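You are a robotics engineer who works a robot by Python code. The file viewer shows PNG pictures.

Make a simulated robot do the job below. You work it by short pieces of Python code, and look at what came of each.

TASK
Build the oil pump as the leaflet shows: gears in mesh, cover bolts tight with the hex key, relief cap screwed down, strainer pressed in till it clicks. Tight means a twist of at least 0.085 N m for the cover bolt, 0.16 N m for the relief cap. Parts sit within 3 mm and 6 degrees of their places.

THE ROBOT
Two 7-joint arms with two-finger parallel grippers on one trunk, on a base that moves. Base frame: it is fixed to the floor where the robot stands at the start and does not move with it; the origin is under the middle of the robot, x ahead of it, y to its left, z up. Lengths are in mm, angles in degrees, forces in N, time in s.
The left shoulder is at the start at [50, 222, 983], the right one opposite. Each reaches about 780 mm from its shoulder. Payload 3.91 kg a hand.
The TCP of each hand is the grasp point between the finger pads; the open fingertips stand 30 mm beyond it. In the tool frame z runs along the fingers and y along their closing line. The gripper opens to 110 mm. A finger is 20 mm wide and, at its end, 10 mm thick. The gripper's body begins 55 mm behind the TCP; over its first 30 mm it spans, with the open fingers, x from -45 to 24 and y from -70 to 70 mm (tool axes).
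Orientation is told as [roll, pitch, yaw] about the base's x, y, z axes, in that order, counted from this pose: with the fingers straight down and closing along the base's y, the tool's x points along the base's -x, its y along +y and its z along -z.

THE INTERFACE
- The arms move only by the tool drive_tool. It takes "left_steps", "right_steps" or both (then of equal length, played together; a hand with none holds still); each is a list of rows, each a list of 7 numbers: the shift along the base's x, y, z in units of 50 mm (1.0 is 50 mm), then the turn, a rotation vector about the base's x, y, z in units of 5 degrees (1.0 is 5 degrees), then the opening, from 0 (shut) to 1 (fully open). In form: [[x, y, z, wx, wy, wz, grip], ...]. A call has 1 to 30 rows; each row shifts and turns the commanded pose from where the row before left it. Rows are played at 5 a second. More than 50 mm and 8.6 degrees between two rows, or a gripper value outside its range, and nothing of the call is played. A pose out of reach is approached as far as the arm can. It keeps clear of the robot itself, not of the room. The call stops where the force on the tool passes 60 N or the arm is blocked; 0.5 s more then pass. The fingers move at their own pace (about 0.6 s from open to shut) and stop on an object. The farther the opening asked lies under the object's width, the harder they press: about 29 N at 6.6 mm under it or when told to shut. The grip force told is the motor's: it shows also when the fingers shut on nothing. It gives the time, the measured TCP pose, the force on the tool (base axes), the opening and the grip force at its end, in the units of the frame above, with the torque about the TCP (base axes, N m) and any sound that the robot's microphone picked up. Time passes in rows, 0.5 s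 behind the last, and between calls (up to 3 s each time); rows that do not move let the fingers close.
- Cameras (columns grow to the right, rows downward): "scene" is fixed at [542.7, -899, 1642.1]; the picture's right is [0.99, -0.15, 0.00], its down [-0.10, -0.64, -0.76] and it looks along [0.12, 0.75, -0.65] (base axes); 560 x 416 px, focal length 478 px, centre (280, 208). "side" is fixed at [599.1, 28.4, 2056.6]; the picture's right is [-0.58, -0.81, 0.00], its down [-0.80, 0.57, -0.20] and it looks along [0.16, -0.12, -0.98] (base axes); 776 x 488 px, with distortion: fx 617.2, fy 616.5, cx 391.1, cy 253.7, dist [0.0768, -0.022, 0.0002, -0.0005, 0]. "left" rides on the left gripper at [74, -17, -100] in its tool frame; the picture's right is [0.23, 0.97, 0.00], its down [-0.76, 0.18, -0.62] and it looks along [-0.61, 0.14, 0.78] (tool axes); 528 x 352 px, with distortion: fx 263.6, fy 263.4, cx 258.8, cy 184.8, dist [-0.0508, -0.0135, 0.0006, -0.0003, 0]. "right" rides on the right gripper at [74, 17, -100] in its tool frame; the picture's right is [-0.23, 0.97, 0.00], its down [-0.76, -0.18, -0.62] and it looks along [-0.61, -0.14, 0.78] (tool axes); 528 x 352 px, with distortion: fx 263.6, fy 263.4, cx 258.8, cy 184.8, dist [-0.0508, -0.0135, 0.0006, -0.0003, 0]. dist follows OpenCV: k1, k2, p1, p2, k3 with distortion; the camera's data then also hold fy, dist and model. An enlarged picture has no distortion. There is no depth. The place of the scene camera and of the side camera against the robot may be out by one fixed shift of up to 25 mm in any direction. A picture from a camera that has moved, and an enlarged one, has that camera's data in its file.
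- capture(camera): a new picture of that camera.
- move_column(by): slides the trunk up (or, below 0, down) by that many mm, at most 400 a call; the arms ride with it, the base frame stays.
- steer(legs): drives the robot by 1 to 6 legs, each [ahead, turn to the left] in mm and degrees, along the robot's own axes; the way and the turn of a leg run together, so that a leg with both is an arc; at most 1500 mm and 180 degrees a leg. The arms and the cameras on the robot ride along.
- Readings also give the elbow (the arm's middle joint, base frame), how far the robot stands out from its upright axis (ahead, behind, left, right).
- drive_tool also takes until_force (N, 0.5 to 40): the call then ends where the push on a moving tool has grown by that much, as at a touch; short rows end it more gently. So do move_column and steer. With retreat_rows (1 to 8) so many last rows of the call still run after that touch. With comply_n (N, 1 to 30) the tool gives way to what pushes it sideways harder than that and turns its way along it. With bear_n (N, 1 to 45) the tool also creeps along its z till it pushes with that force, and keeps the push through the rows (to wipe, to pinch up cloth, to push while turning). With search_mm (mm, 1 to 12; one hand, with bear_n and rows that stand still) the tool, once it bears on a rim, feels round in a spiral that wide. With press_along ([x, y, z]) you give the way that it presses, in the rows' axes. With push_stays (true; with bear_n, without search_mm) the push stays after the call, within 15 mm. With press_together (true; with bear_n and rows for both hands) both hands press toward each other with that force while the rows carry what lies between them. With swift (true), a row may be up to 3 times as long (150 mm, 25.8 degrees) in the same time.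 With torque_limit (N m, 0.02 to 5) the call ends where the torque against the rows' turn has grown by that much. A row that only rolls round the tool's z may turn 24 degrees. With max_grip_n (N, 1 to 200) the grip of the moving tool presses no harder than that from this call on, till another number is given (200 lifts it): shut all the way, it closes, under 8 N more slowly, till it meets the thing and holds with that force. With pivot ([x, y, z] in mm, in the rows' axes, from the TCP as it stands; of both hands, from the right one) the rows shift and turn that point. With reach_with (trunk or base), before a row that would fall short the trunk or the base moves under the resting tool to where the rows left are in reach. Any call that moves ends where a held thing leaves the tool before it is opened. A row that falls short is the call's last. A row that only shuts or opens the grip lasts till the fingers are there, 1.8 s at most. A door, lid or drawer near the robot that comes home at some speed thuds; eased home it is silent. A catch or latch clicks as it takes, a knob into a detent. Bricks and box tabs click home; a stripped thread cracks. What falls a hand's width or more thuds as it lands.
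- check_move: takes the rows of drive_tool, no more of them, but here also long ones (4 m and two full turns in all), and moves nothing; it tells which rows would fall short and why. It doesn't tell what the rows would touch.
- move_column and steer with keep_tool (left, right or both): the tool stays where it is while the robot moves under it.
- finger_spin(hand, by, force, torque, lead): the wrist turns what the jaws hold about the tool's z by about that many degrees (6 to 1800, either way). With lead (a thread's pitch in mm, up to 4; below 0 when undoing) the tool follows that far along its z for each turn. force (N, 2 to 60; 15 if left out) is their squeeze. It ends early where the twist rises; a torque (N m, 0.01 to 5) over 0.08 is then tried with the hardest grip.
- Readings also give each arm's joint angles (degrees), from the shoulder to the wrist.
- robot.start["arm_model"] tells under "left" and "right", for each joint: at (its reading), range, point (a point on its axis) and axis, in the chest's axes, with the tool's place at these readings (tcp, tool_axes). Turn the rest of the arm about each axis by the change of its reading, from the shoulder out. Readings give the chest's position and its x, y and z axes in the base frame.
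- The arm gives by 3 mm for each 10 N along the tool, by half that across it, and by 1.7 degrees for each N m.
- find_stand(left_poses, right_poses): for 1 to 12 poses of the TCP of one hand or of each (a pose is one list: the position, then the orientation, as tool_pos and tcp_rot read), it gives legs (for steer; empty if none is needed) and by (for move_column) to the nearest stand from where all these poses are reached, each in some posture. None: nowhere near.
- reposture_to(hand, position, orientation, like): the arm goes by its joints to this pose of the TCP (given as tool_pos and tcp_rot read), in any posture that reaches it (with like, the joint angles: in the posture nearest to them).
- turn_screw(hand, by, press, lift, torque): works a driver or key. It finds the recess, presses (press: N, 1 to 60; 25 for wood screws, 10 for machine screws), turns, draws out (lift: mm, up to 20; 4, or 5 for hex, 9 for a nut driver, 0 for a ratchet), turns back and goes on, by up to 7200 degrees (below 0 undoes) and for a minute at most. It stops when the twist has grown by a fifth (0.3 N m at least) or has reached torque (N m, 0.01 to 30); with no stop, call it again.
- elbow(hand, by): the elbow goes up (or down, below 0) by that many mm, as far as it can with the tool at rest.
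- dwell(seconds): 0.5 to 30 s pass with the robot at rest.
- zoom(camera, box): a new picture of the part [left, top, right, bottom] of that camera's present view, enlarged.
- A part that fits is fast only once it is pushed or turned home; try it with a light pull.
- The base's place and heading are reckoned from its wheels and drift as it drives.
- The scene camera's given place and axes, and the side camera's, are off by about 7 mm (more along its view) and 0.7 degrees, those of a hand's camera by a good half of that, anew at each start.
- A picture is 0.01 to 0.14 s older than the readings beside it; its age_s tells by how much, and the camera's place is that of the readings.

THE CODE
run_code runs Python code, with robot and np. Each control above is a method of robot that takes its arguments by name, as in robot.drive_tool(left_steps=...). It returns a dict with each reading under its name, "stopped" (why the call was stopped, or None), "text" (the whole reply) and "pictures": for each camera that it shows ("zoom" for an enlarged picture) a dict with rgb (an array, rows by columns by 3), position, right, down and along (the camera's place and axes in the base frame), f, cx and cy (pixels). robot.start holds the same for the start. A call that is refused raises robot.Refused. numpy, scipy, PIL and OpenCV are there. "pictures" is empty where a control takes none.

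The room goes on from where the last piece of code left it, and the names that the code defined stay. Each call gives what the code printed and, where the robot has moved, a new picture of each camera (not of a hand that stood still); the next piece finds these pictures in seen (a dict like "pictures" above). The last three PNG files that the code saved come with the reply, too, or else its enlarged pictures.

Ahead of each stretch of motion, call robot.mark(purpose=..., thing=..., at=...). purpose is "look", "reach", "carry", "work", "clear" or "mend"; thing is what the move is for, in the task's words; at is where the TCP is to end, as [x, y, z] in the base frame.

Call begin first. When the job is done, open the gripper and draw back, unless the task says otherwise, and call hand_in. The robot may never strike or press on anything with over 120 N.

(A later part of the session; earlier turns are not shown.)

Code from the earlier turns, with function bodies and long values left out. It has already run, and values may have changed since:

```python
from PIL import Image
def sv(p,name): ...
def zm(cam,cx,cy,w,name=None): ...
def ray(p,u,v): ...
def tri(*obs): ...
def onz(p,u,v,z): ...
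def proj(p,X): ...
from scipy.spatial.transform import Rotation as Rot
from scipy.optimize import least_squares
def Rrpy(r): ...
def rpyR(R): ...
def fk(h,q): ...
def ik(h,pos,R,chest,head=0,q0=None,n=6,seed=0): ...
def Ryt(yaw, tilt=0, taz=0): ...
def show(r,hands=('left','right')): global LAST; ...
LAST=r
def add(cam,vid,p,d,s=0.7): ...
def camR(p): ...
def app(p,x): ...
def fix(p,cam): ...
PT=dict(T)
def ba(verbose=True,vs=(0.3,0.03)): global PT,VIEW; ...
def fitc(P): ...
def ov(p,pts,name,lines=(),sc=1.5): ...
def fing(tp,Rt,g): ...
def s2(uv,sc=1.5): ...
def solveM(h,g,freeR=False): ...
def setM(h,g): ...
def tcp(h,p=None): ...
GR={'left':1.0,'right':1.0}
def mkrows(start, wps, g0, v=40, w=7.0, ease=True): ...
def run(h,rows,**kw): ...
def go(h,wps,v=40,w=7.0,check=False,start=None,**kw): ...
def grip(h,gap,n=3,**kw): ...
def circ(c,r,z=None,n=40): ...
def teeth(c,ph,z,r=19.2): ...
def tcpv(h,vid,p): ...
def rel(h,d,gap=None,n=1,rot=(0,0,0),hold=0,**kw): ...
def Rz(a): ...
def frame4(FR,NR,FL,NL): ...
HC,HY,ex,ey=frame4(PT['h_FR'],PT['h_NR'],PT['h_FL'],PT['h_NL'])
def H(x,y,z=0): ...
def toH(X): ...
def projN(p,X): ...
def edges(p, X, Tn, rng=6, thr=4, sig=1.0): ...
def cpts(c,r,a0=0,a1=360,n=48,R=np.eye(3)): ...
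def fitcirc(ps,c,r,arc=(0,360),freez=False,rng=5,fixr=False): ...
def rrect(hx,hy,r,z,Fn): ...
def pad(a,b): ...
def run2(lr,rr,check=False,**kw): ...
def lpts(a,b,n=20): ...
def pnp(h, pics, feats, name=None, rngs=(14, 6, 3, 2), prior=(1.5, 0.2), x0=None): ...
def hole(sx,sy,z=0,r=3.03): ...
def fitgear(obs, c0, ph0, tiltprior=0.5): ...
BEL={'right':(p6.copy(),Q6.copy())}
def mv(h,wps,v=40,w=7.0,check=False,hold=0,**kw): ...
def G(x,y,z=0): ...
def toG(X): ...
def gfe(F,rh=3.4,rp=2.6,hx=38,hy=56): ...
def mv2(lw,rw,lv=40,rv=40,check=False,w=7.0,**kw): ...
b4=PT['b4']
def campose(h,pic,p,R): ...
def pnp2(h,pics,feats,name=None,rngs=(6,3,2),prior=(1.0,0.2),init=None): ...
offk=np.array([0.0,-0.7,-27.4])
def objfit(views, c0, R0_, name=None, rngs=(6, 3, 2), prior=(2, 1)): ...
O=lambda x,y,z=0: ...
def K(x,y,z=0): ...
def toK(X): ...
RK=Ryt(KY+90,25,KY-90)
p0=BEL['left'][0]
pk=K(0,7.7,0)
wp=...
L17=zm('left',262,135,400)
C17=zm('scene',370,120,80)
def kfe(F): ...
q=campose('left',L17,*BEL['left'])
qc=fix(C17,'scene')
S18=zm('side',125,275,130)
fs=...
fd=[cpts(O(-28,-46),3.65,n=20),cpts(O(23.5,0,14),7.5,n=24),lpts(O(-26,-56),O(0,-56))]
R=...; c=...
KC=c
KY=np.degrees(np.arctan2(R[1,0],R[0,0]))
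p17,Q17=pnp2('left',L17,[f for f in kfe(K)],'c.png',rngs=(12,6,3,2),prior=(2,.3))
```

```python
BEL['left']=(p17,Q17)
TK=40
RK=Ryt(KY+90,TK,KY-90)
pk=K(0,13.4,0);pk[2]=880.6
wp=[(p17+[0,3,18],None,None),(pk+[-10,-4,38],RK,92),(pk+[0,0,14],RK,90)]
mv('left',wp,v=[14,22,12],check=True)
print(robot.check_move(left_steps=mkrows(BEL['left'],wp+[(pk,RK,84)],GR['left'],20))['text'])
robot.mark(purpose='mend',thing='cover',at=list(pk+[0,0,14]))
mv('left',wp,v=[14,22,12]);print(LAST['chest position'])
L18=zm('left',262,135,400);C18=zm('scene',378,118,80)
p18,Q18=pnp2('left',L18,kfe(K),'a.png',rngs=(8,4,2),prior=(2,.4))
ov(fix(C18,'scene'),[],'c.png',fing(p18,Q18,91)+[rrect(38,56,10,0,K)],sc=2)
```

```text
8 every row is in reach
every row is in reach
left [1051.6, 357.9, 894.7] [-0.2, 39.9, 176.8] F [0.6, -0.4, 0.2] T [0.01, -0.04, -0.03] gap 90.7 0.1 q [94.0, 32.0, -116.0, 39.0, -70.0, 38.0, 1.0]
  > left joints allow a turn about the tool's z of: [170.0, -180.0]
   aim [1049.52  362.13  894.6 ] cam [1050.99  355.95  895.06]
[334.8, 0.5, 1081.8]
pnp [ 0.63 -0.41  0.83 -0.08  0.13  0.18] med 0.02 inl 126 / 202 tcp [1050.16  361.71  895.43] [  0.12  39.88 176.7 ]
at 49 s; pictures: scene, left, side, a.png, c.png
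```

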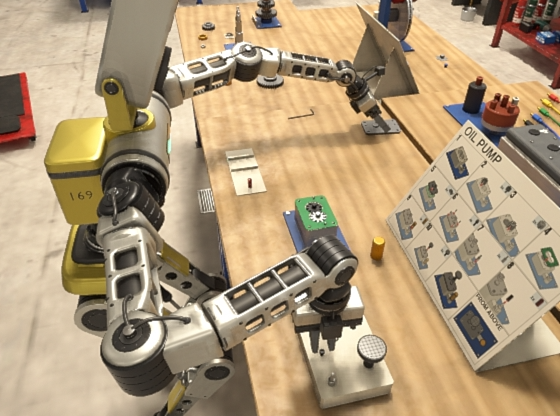

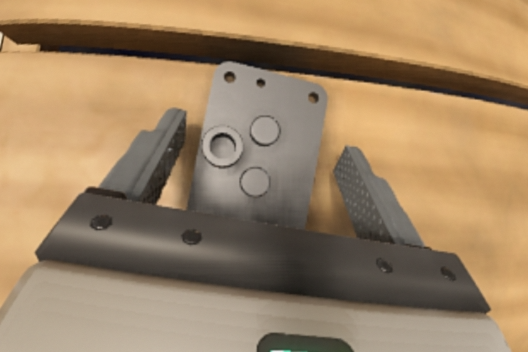

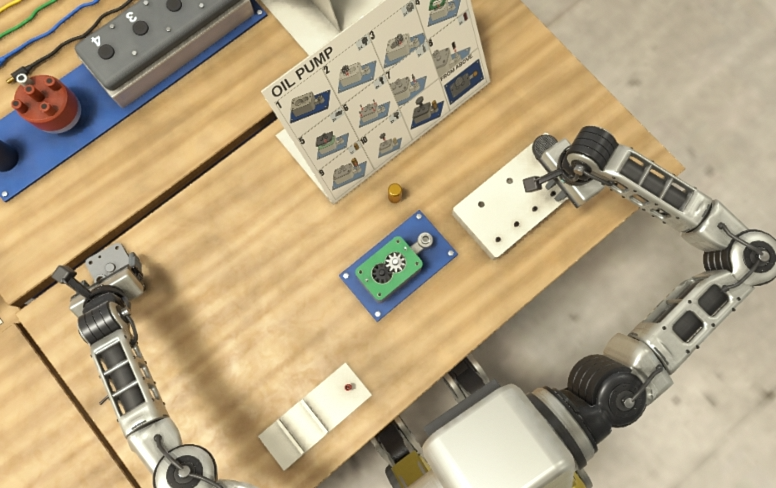

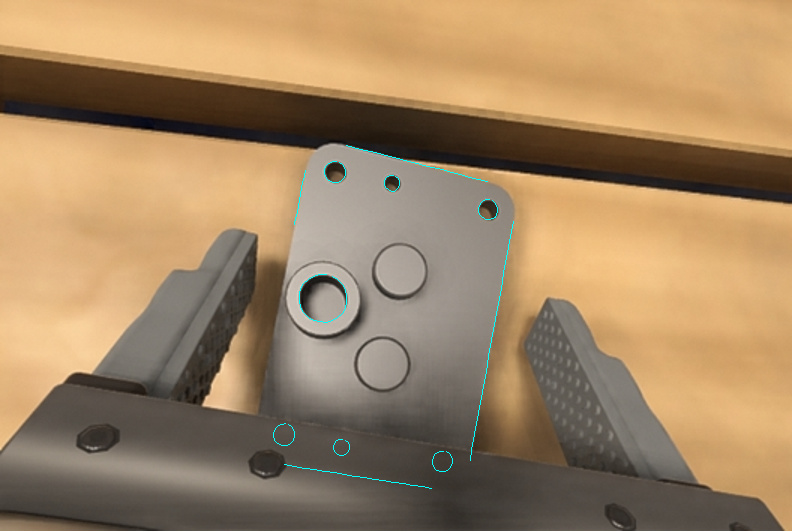

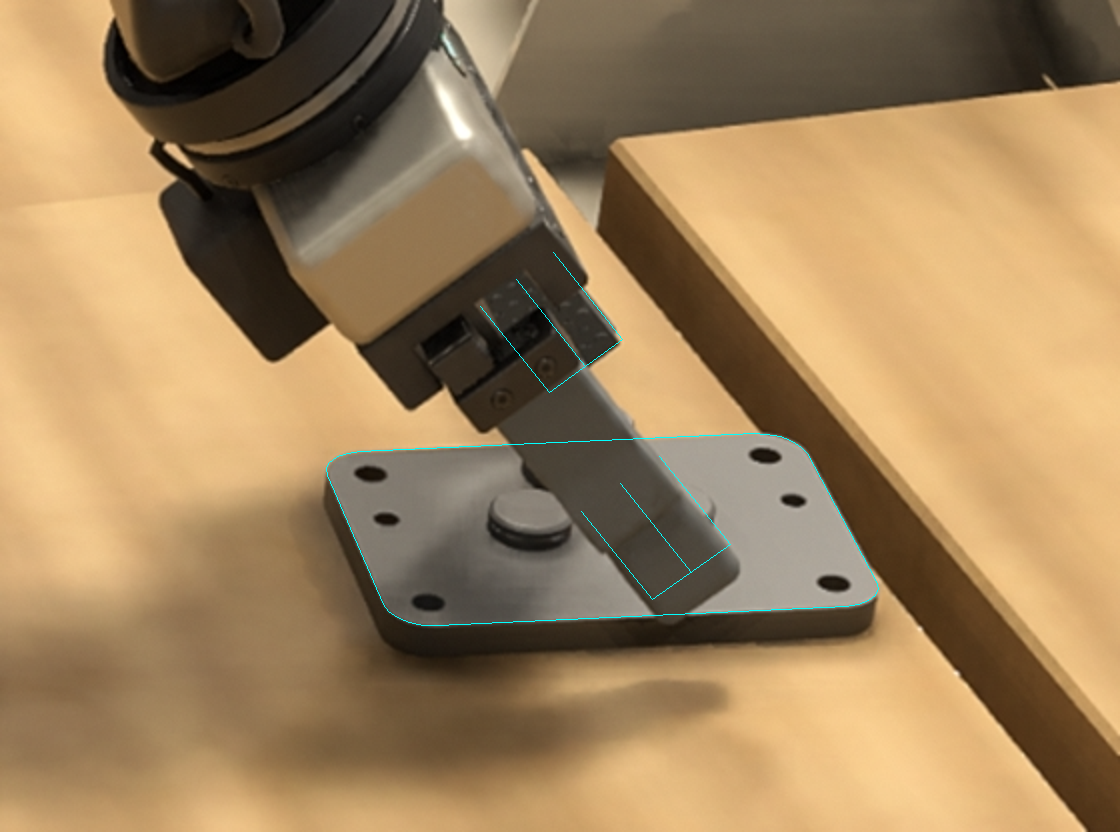

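```python
BEL['left']=((p18+BEL['left'][0])/2,Q18)
robot.mark(purpose='reach',thing='cover',at=list(pk))
mv('left',[(pk,RK,83)],v=5,until_force=3)
grip('left',0,3,max_grip_n=200)
L19=zm('left',262,135,400);C19=zm('scene',378,120,70)
kf=kfe(K);kf=[kf[i] for i in(1,3,5,6,7,8,10)]
p19,Q19=pnp2('left',L19,kf,'a.png',rngs=(8,4,2),prior=(2,.4))
ov(fix(C19,'scene'),[],'c.png',fing(p19,Q19,76)+[rrect(38,56,10,0,K)],sc=2)
```

```text
left [1050.8, 359.0, 879.3] [-0.3, 39.8, 176.6] F [-0.3, 0.1, 0.6] T [0.03, -0.04, 0.01] gap 83.0 0.0 q [92.0, 32.0, -115.0, 38.0, -70.0, 37.0, 0.0]
  > left joints allow a turn about the tool's z of: [170.0, -180.0]
   aim [1049.52  362.13  880.6 ] cam [1051.47  358.08  880.76]
left [1050.8, 359.1, 879.4] [-0.3, 39.8, 176.6] F [0.4, 0.6, 0.2] T [0.0, 0.01, 0.04] gap 75.9 29.4 q [92.0, 32.0, -115.0, 38.0, -70.0, 37.0, 0.0]
  > left joints allow a turn about the tool's z of: [170.0, -180.0]
pnp [ 0.17  0.1  -0.2  -0.02  0.11 -0.09] med 0.03 inl 125 / 130 tcp [1049.7   362.23  880.4 ] [  0.03  39.89 176.38]
at 52 s; pictures: scene, left, side, a.png, c.png
```

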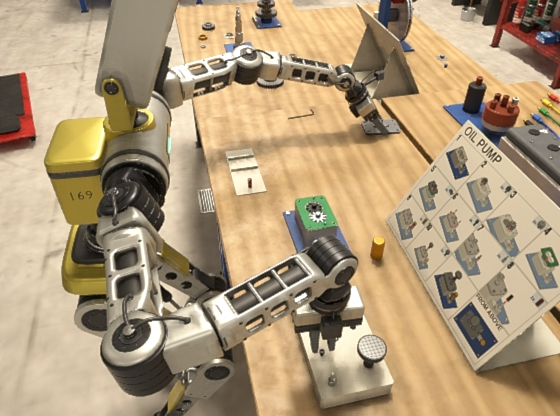

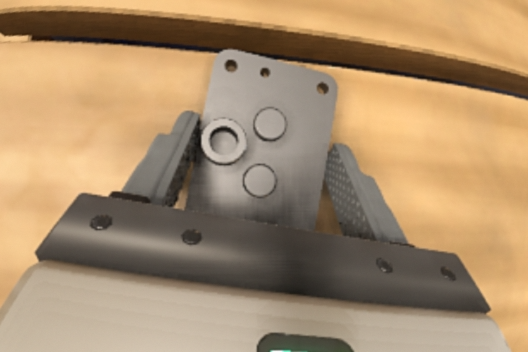

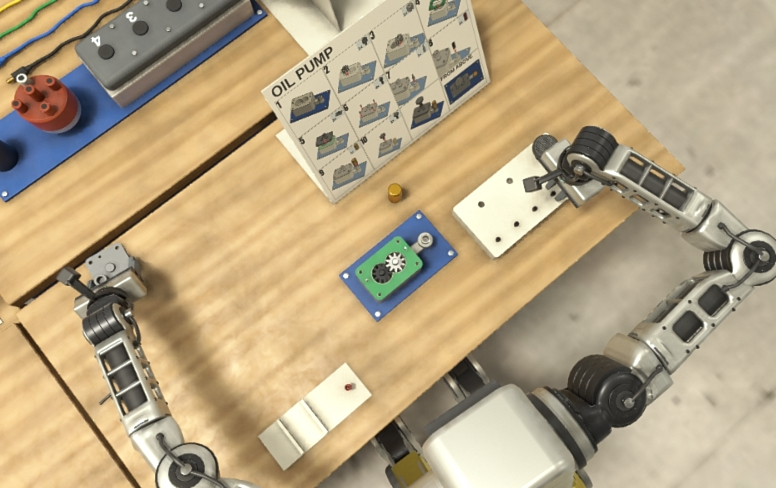

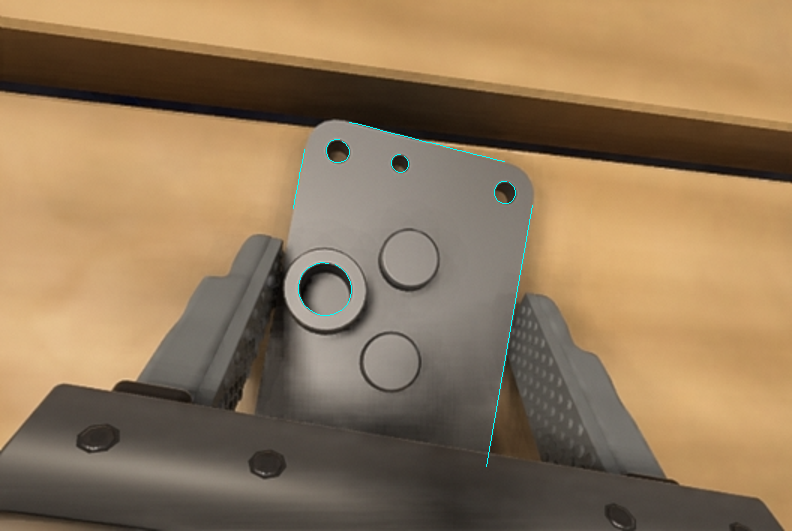

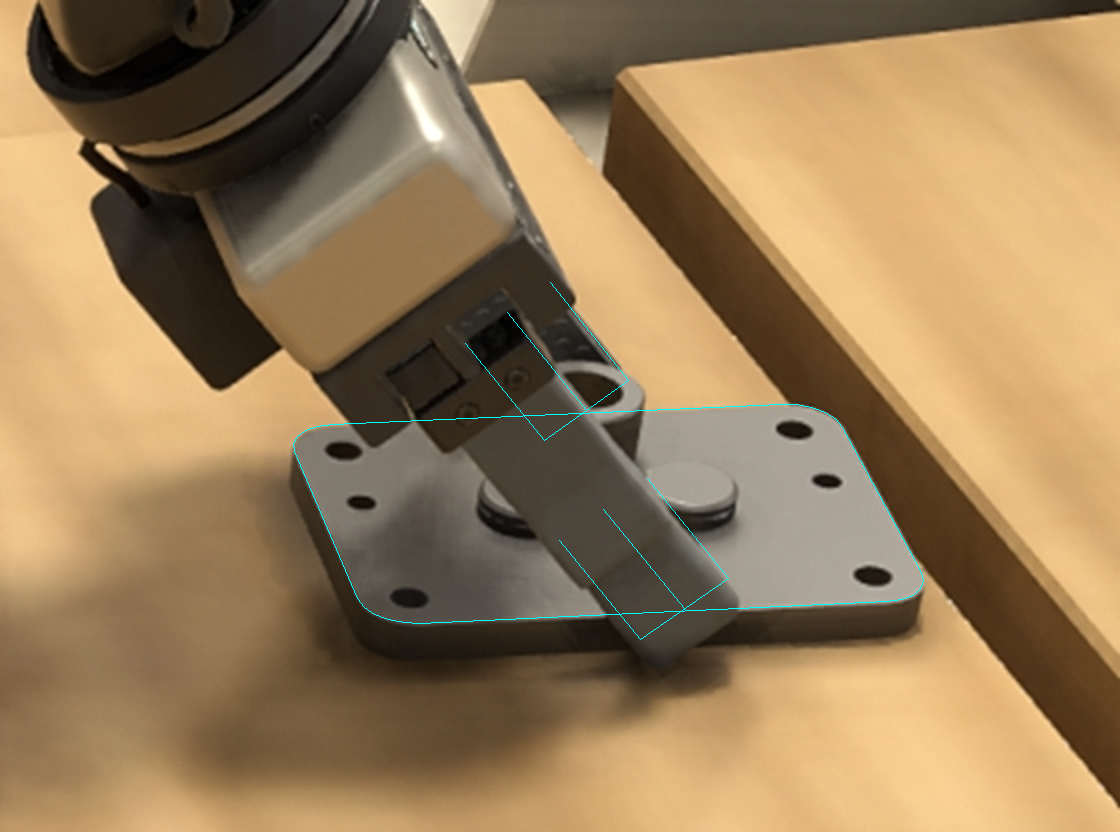

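```python
BEL['left']=(p19,Q19)
relK=(Q19.T@(KC-p19),Q19.T@Rz(KY))
RH=Rz(HY)@relK[1].T; pH=H(0,0,8.8)-RH@relK[0];print(pH,rpyR(RH))
robot.mark(purpose='carry',thing='cover',at=list(pH+[0,0,18]))
mv('left',[(p19+[-3,-2,20],None,None)],v=8)
L20=zm('left',262,135,400)
kfo=kfe(O);kfo=[kfo[i] for i in(1,3,5,6,7,8,10)]
p,Q=BEL['left']
c,R=objfit([(campose('left',L20,p,Q),kfo)],p+Q@relK[0],Q@relK[1],['a.png'],prior=(2,2))
```

```text
[756.22 -62.32 942.67] [ 0.03 39.89 94.42]
left [1047.4, 358.9, 899.0] [-0.1, 39.8, 176.5] F [0.3, 0.2, -4.8] T [-0.01, 0.09, 0.04] gap 75.9 29.1 q [95.0, 33.0, -116.0, 41.0, -71.0, 39.0, 3.0]
  > left joints allow a turn about the tool's z of: [170.0, -180.0]
   aim [1046.7   360.23  900.4 ] cam [1048.57  356.44  899.52]
obj [ 0.02 -0.01 -0.09  0.06 -0.1   0.03] med 0.02 inl 127 / 130
at 53 s; pictures: scene, left, side, a.png
```

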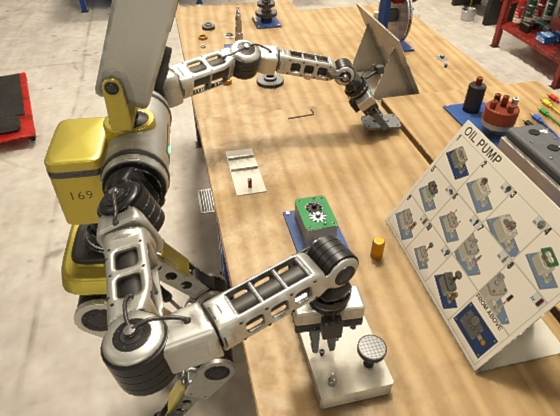

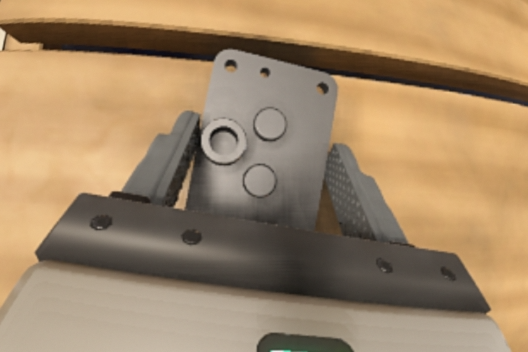

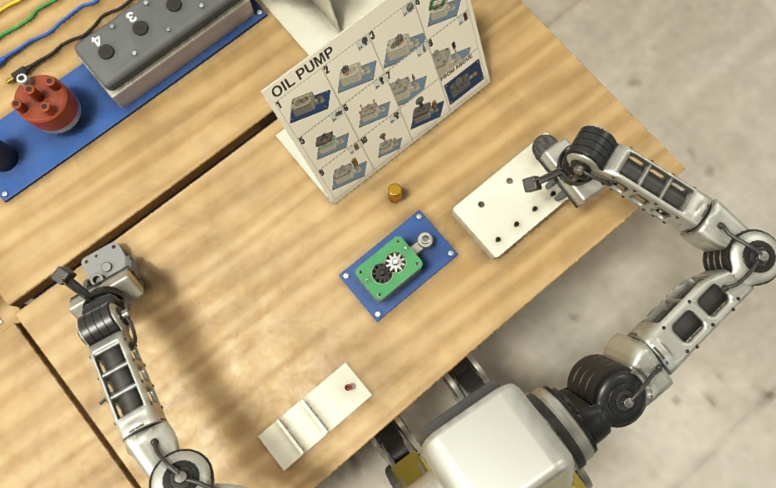

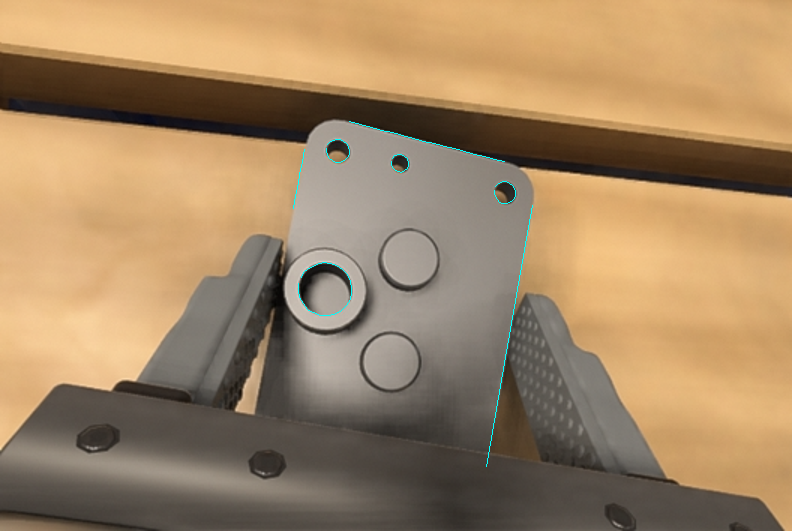

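```python
p,Q=BEL['left']
wp=[(p+[-25,-20,35],Rz(-4)@Q,None),([940,250,975],Rz(-25)@Q,None),(pH+[20,45,42],Rz(4)@RH,None),(pH+[0,0,30],RH,None),(pH+[0,0,16],RH,None)]
mv('left',wp,v=[20,32,38,22,10],check=True)
mv('left',wp,v=[20,32,38,22,10])
C21=zm('scene',318,203,94);S21=zm('side',398,258,130);L21=zm('left',262,110,330,'c.png')
fs=[cpts(O(-28,-46),3.65,n=20),cpts(O(28,-46),3.65,n=20),cpts(O(8,-47),2.84,n=16),cpts(O(8,47),2.84,n=16),cpts(O(28,46),3.65,n=20),cpts(O(23.5,0,14),7.5,n=24),lpts(O(-26,-56),O(26,-56))]
fd=[cpts(O(-28,-46),3.65,n=20),cpts(O(28,-46),3.65,n=20),cpts(O(8,-47),2.84,n=16),lpts(O(-26,-56),O(26,-56)),lpts(O(-38,-44),O(-38,-20))]
c,R=objfit([(fix(C21,'scene'),fs),(fix(S21,'side'),fd)],H(0,0,24.8),Rz(HY),['a.png','b.png'],rngs=(8,4,2))
print(toH(c),[toH(c+R@O(8,47*s,-7.8)) for s in(1,-1)])
```

```text
20 every row is in reach
left [758.8, -65.8, 957.4] [-0.4, 39.7, 94.0] F [0.4, 0.6, -5.4] T [0.03, -0.06, 0.01] gap 75.9 28.7 q [106.0, 23.0, -105.0, 102.0, -67.0, 40.0, -16.0]
  > left joints allow a turn about the tool's z of: [160.0, -260.0]
   aim [756.22 -62.32 958.67] cam [756.34 -65.64 956.89]
obj [ 1.53 -1.22  1.19  3.21  0.11  0.14] med 0.34 inl 79 / 232
[ 1.43 -1.33 25.99] [array([ 9.34, 46.05, 20.85]), array([  9.57, -47.8 ,  15.59])]
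at 57 s; pictures: scene, left, side, c.png, a.png, b.png
```

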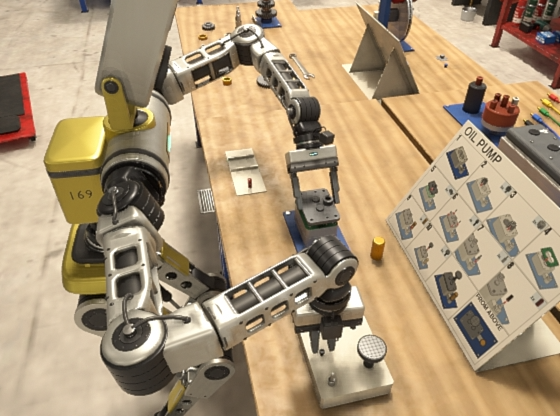

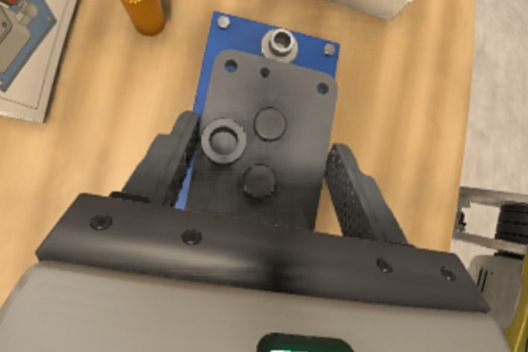

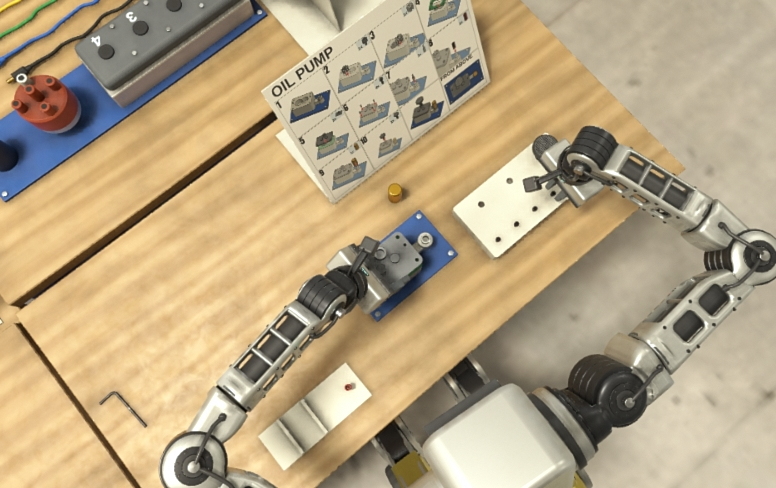

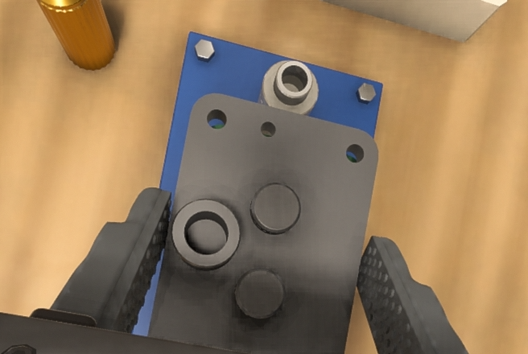

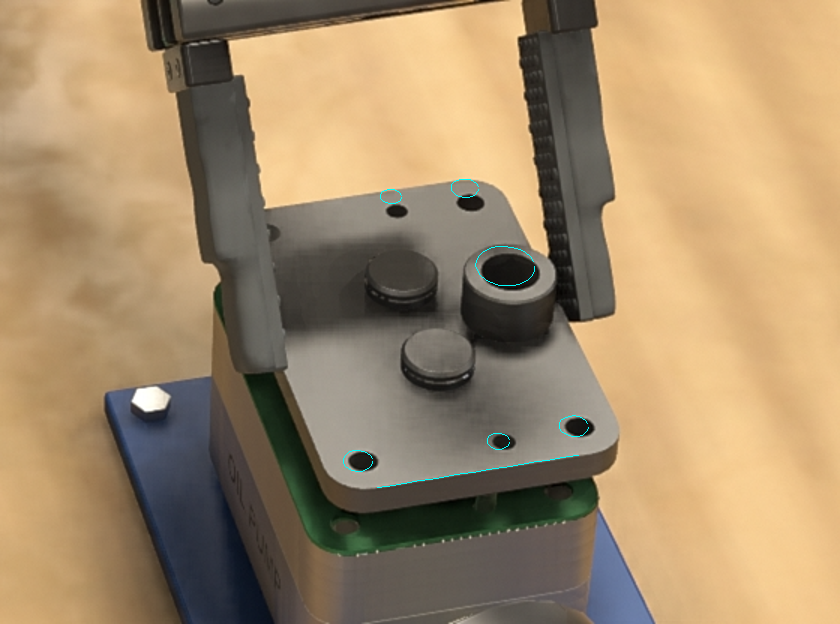

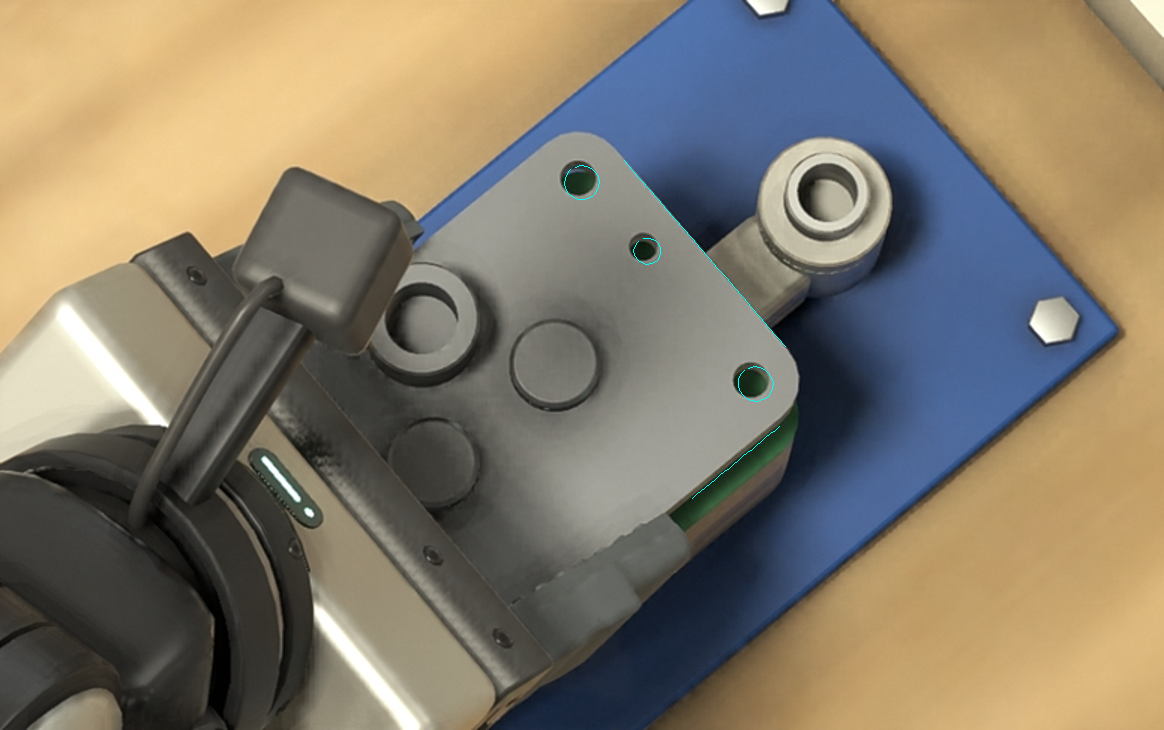

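```python
def ptfit(obs,c0,R0_,rp=3):
    def pose(y): return c0+y[:3],Rot.from_rotvec(np.radians(y[3:])).as_matrix()@R0_
    def F(y):
        c,R=pose(y);return np.r_[np.concatenate([proj(p,c+R@X)-uv for p,X,uv in obs]),y[3:]/rp]
    s=least_squares(F,np.zeros(6));print('ptfit',s.x,np.abs(s.fun[:-3]).max().round(1));return pose(s.x)
qc,qs=fix(C21,'scene'),fix(S21,'side')
c,R=ptfit([(qc,O(-28,-46),s2((361,462))),(qc,O(28,-46),s2((577,427))),(qc,O(8,-47),s2((501,442))),(qc,O(8,47),s2((397,211))),(qc,O(28,46),s2((471,203))),(qc,O(23.5,0,14),s2((509,269))),(qs,O(28,-46),s2((578,178))),(qs,O(8,-47),s2((645,248))),(qs,O(-28,-46),s2((751,381)))],H(0,0,24.8),Rz(HY))
fd2=fd+[cpts(O(0,-16.3,5.6),8.5,n=24)]
c,R=objfit([(qc,fs),(qs,fd2)],c,R,['a.png','b.png'],rngs=(3,2))
print(toH(c),[toH(c+R@O(8,47*s,-7.8)) for s in(1,-1)],Rot.from_matrix(R@Rz(-HY)).as_rotvec(degrees=True))
```

```text
ptfit [ 2.98 -0.96 -1.65  0.22 -0.79 -0.4 ] 1.6
obj [ 0.18 -0.01  0.01  0.05  0.61  0.29] med 0.24 inl 256 / 256
[ 3.08 -1.21 23.16] [array([11.2 , 45.81, 15.6 ]), array([ 11.01, -48.19,  15.18])] [ 0.27 -0.18 -0.12]
at 57 s; pictures: a.png, b.png
```

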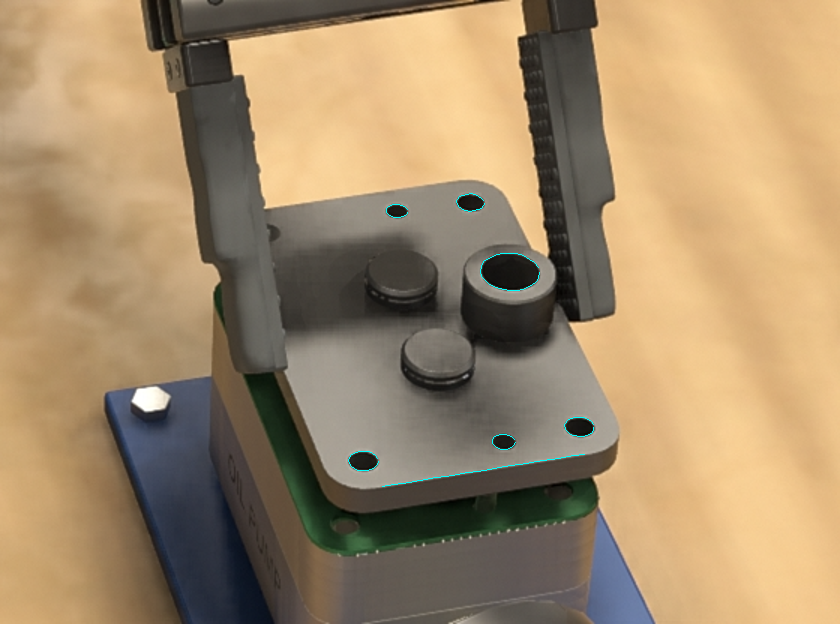

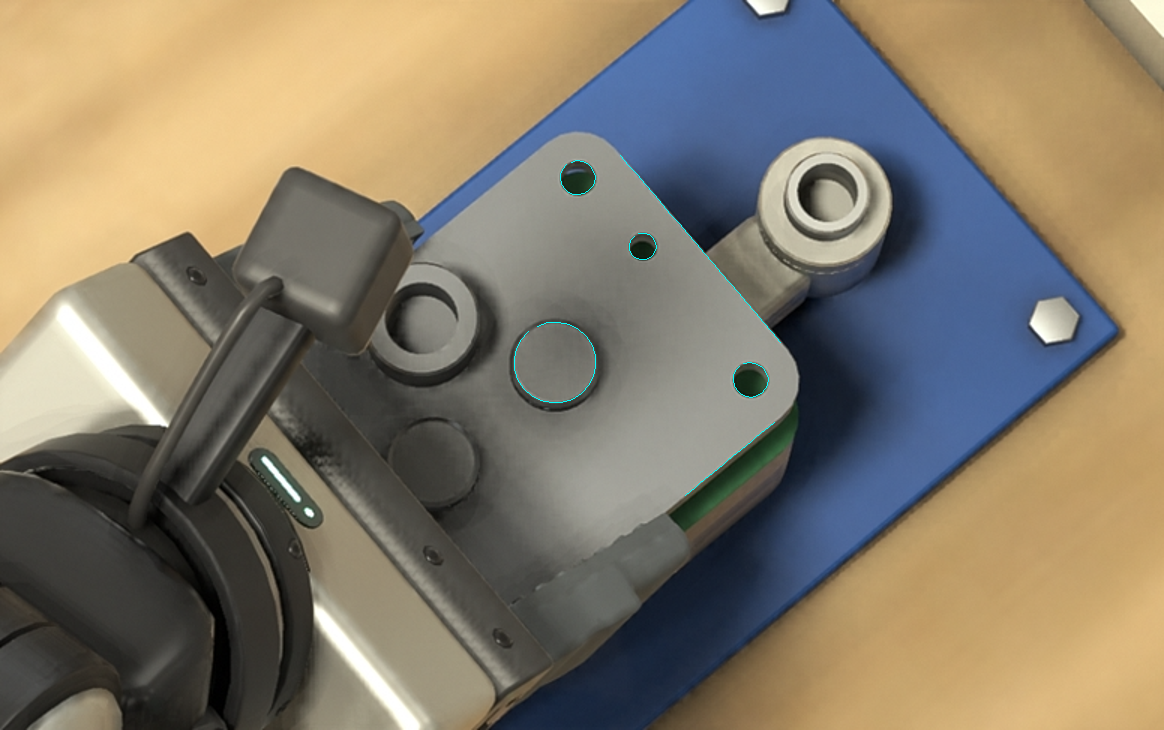

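```python
dd=Rz(HY)@np.array([-3.08,1.21,-3.5])
r=rel('left',dd,n=2,rot=(-0.25,0.15,0.12))
C22=zm('scene',318,203,94);S22=zm('side',398,258,130)
c,R=objfit([(fix(C22,'scene'),fs),(fix(S22,'side'),fd2)],H(0,0,19.7),Rz(HY),['a.png','b.png'],rngs=(5,3,2))
print(toH(c),[toH(c+R@O(8,47*s,-7.8)) for s in(1,-1)],Rot.from_matrix(R@Rz(-HY)).as_rotvec(degrees=True))
```

```text
left [755.3, -64.3, 953.9] [-0.3, 40.2, 94.3] F [0.5, -0.1, -4.5] T [0.07, 0.02, 0.0] gap 75.9 29.5 q [106.0, 24.0, -106.0, 102.0, -68.0, 39.0, -16.0]
  > left joints allow a turn about the tool's z of: [160.0, -260.0]
obj [-0.41  0.27  0.08 -0.11 -0.02 -0.06] med 0.24 inl 256 / 256
[-0.38  0.3  19.78] [array([ 7.67, 47.28, 11.89]), array([  7.56, -46.72,  12.07])] [-0.11 -0.02 -0.06]
at 58 s; pictures: scene, left, side, a.png, b.png
```

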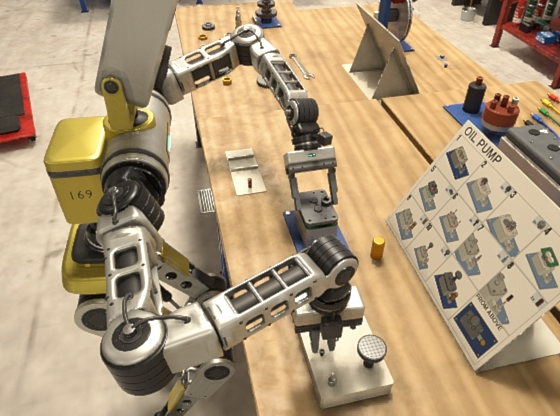

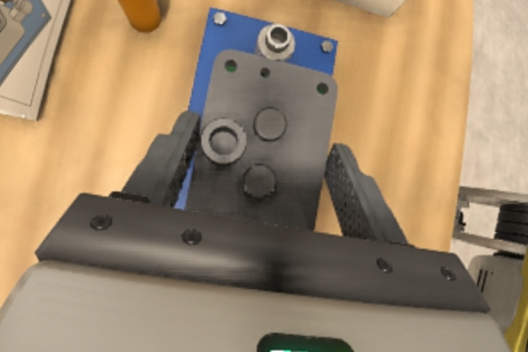

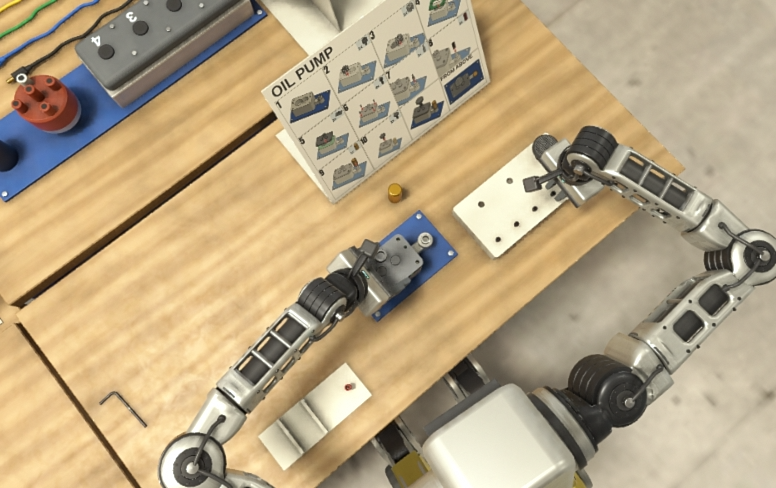

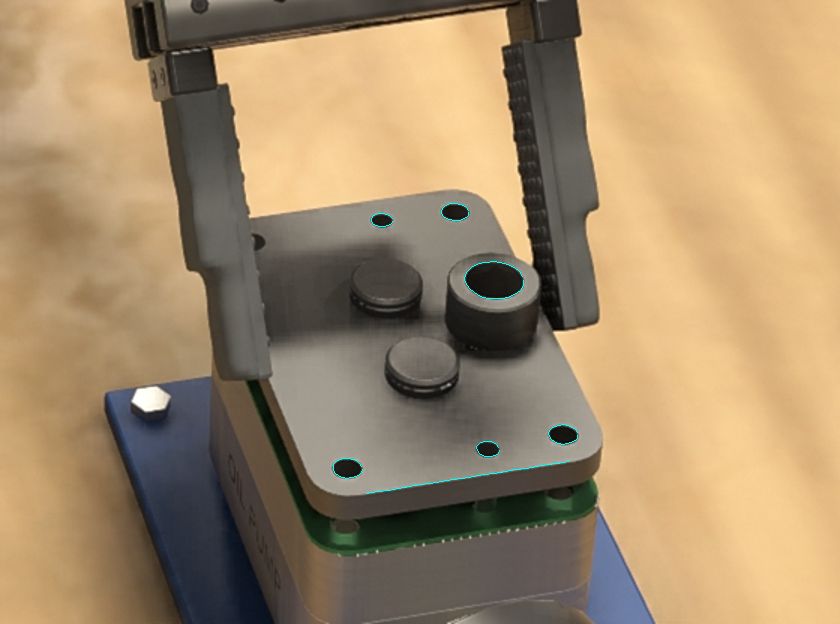

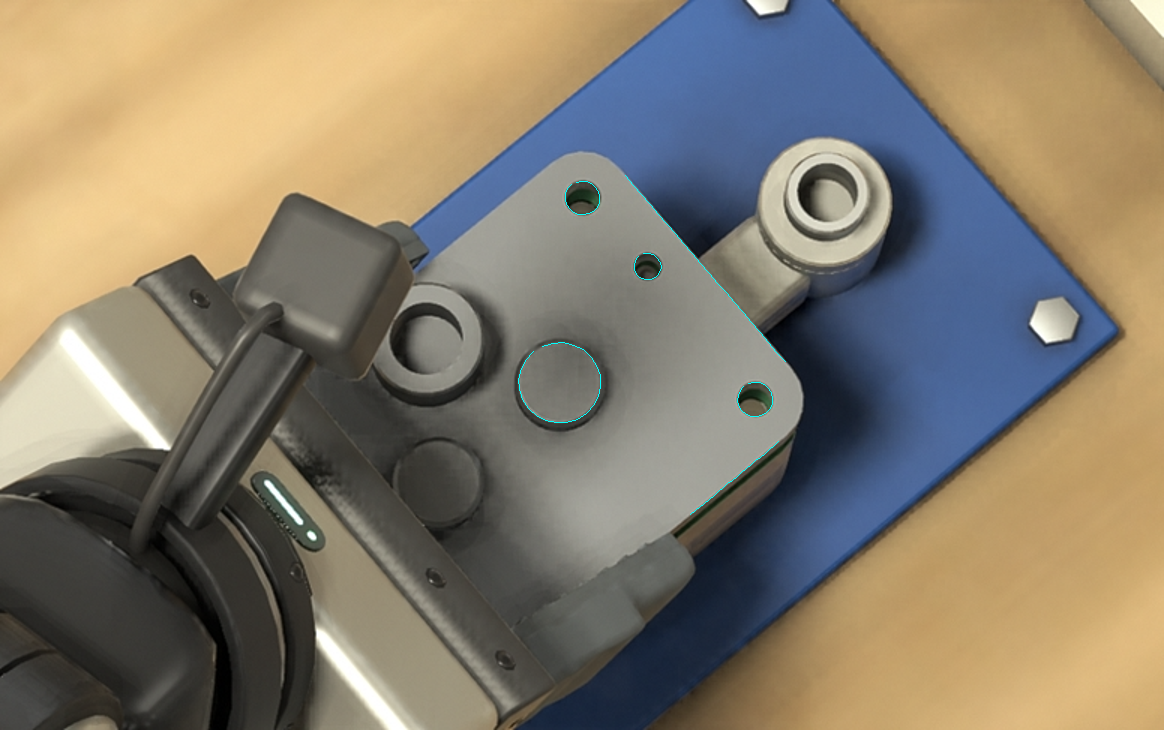

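```python
dd=Rz(HY)@np.array([0.35,-0.28,0])
rows=[[dd[0]/50,dd[1]/50,-1/50,0,0,0,0]]+[[0,0,-2.0/50,0,0,0,0]]*6
r=run('left',rows,until_force=7)
C23=zm('scene',318,208,94);S23=zm('side',398,258,130)
c,R=objfit([(fix(C23,'scene'),fs),(fix(S23,'side'),fd2)],H(0,0,9),Rz(HY),['a.png','b.png'],rngs=(5,3,2))
print(toH(c),[toH(c+R@O(8,47*s,-7.8)) for s in(1,-1)],Rot.from_matrix(R@Rz(-HY)).as_rotvec(degrees=True))
```

```text
left [755.2, -65.3, 943.8] [-0.3, 40.1, 94.3] F [-1.6, 5.3, 6.3] T [0.05, 0.24, -0.05] gap 75.9 29.2 q [104.0, 24.0, -106.0, 102.0, -69.0, 38.0, -16.0]
  > left joints allow a turn about the tool's z of: [160.0, -260.0]
obj [-0.42 -0.11  0.31 -0.04 -0.05 -0.01] med 0.24 inl 250 / 256
[-0.43 -0.07  9.31] [array([ 7.59, 46.92,  1.48]), array([  7.57, -47.08,   1.56])] [-0.04 -0.05 -0.01]
at 60 s; pictures: scene, left, side, a.png, b.png
```

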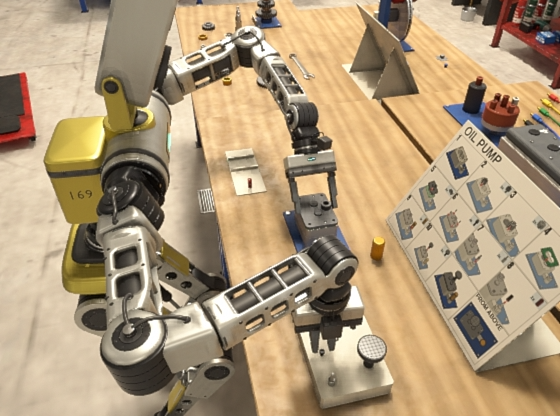

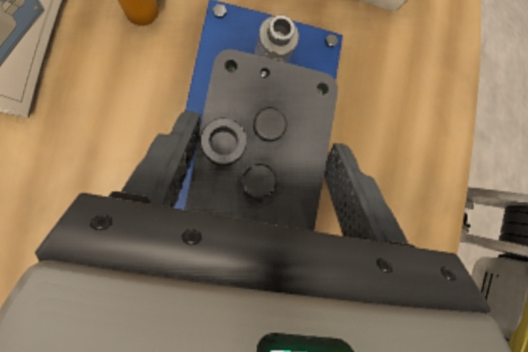

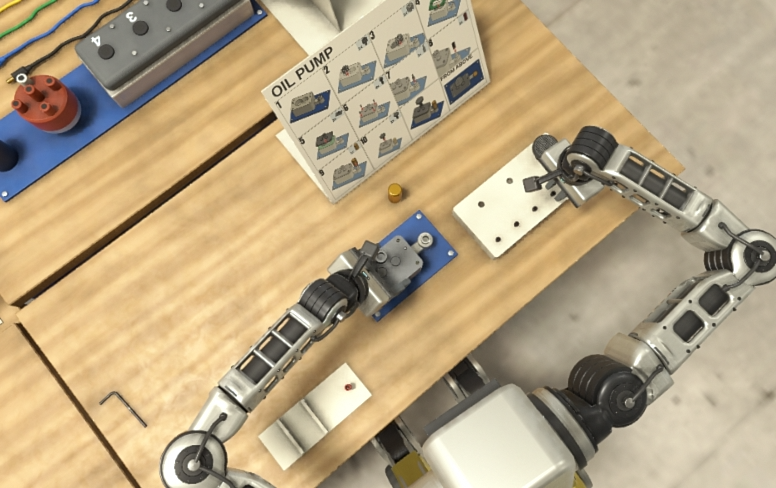

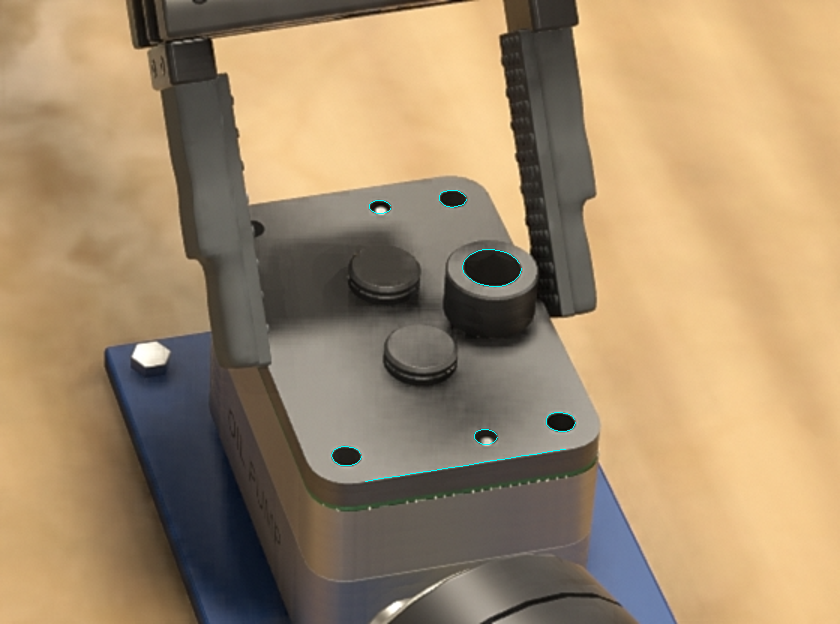

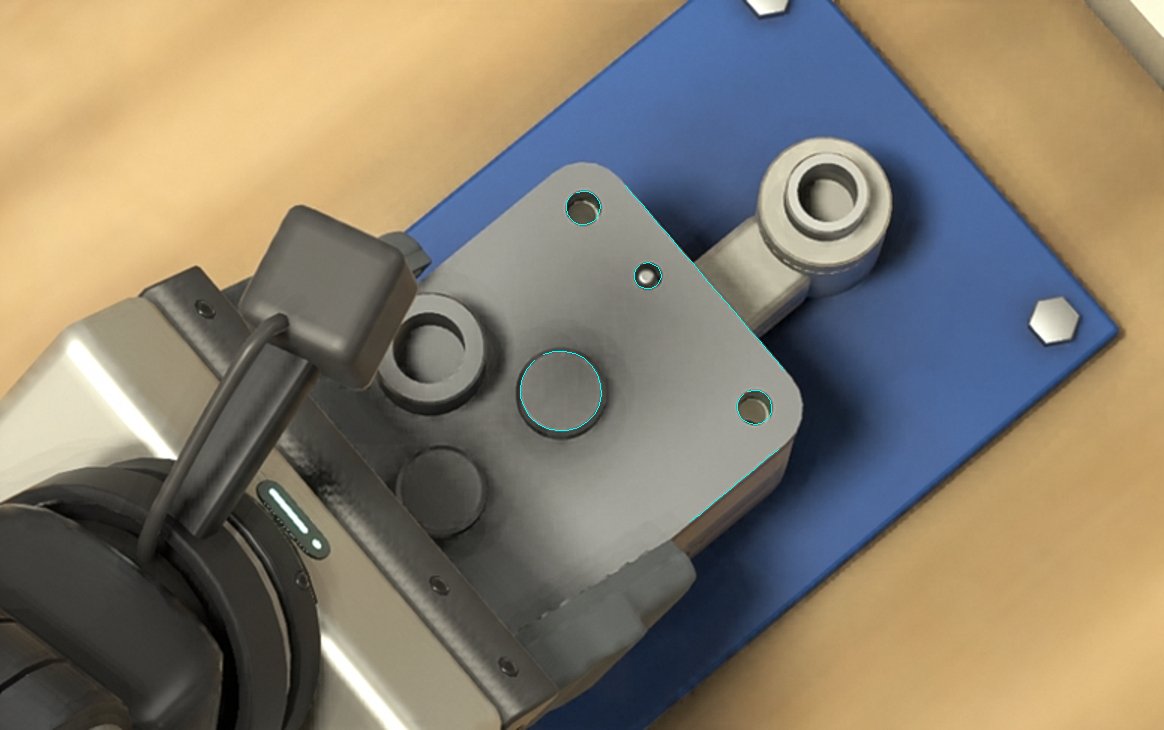

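```python
S24=zm('side',124,408,90);C24=zm('scene',301,113,50)
Image.fromarray(np.asarray(S24['rgb'])).save('a.png');sv(C24,'b.png')
R24=zm('right',255,120,88,'c.png')
```

```text
at 60 s; pictures: a.png, b.png, c.png
```

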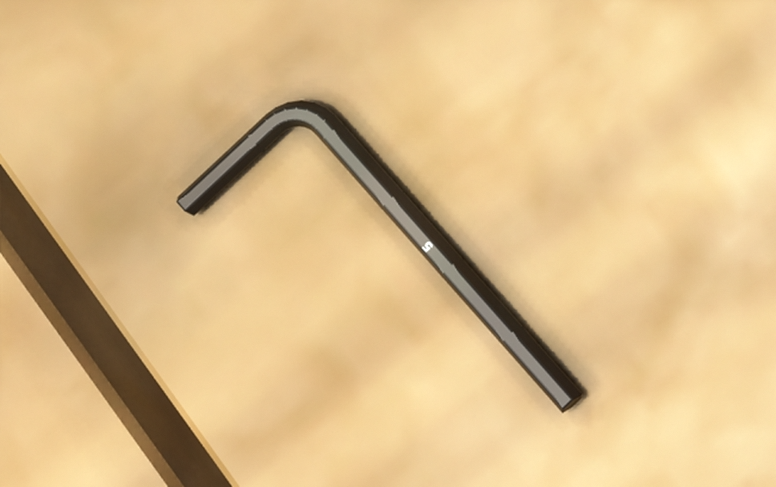

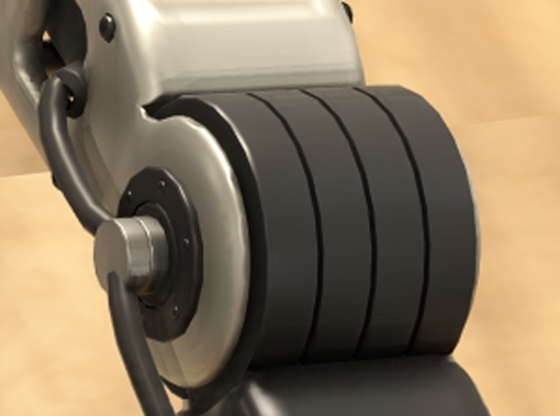

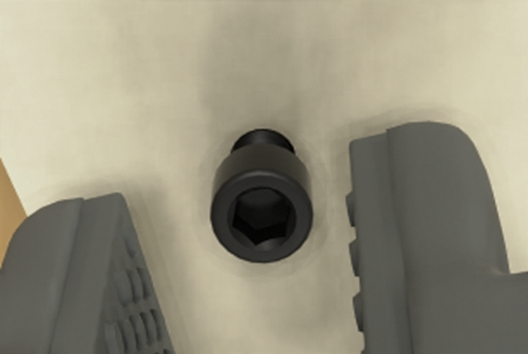

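```python
q=fix(S24,'side');ZT=849.0
A=onz(q,565,405,ZT+5);B=onz(q,335,140,ZT+5);Cc_=onz(q,185,204,ZT+5);D=onz(q,268,127,ZT+5)
ul=(B-A)/np.linalg.norm(B-A);us=(Cc_-D)/np.linalg.norm(Cc_-D)
print(A,B,Cc_,D,np.degrees(np.arctan2(ul[1],ul[0])),np.degrees(np.arctan2(us[1],us[0])))
KL=(D-A)@ul;print('long to short axis',KL,(Cc_-A)@ul,'short',(Cc_-A)@np.cross([0,0,1],ul))
KA=A-[0,0,2.5];KAZ=np.degrees(np.arctan2(ul[1],ul[0]))
q=campose('right',R24,*BEL['right'])
def boltfe(z=0): return [cpts(O(0,0,z-0.4),5,180,360,24),lpts(O(5,0,z-1),O(5,0,z-5.5),6)]
ov(q,[b4],'a.png',[circ(b4,5),circ(b4-[0,0,6],5),circ(b4-[0,0,13.5],3)],sc=2)
R25=zm('right',240,75,200);ov(campose('right',R25,*BEL['right']),[b4,PT['b3']],'b.png',[circ(PT['b3'],5),circ(b4,5)],sc=2)
C25=zm('scene',322,345,70);ov(fix(C25,'scene'),[b4,PT['plunger']],'c.png',[circ(b4,5),circ(b4-[0,0,6],5),circ(b4-[0,0,13.5],3)]+fing(*BEL['right'],19.2),sc=2)
```

```text
[782.76 460.62 854.  ] [860.6  472.76 854.  ] [867.85 506.62 854.  ] [871.58 483.36 854.  ] 8.865276832902236 99.10262661992451
long to short axis 91.25686015590077 91.15930205954183 short 32.34090643619341
at 60 s; pictures: a.png, b.png, c.png
```

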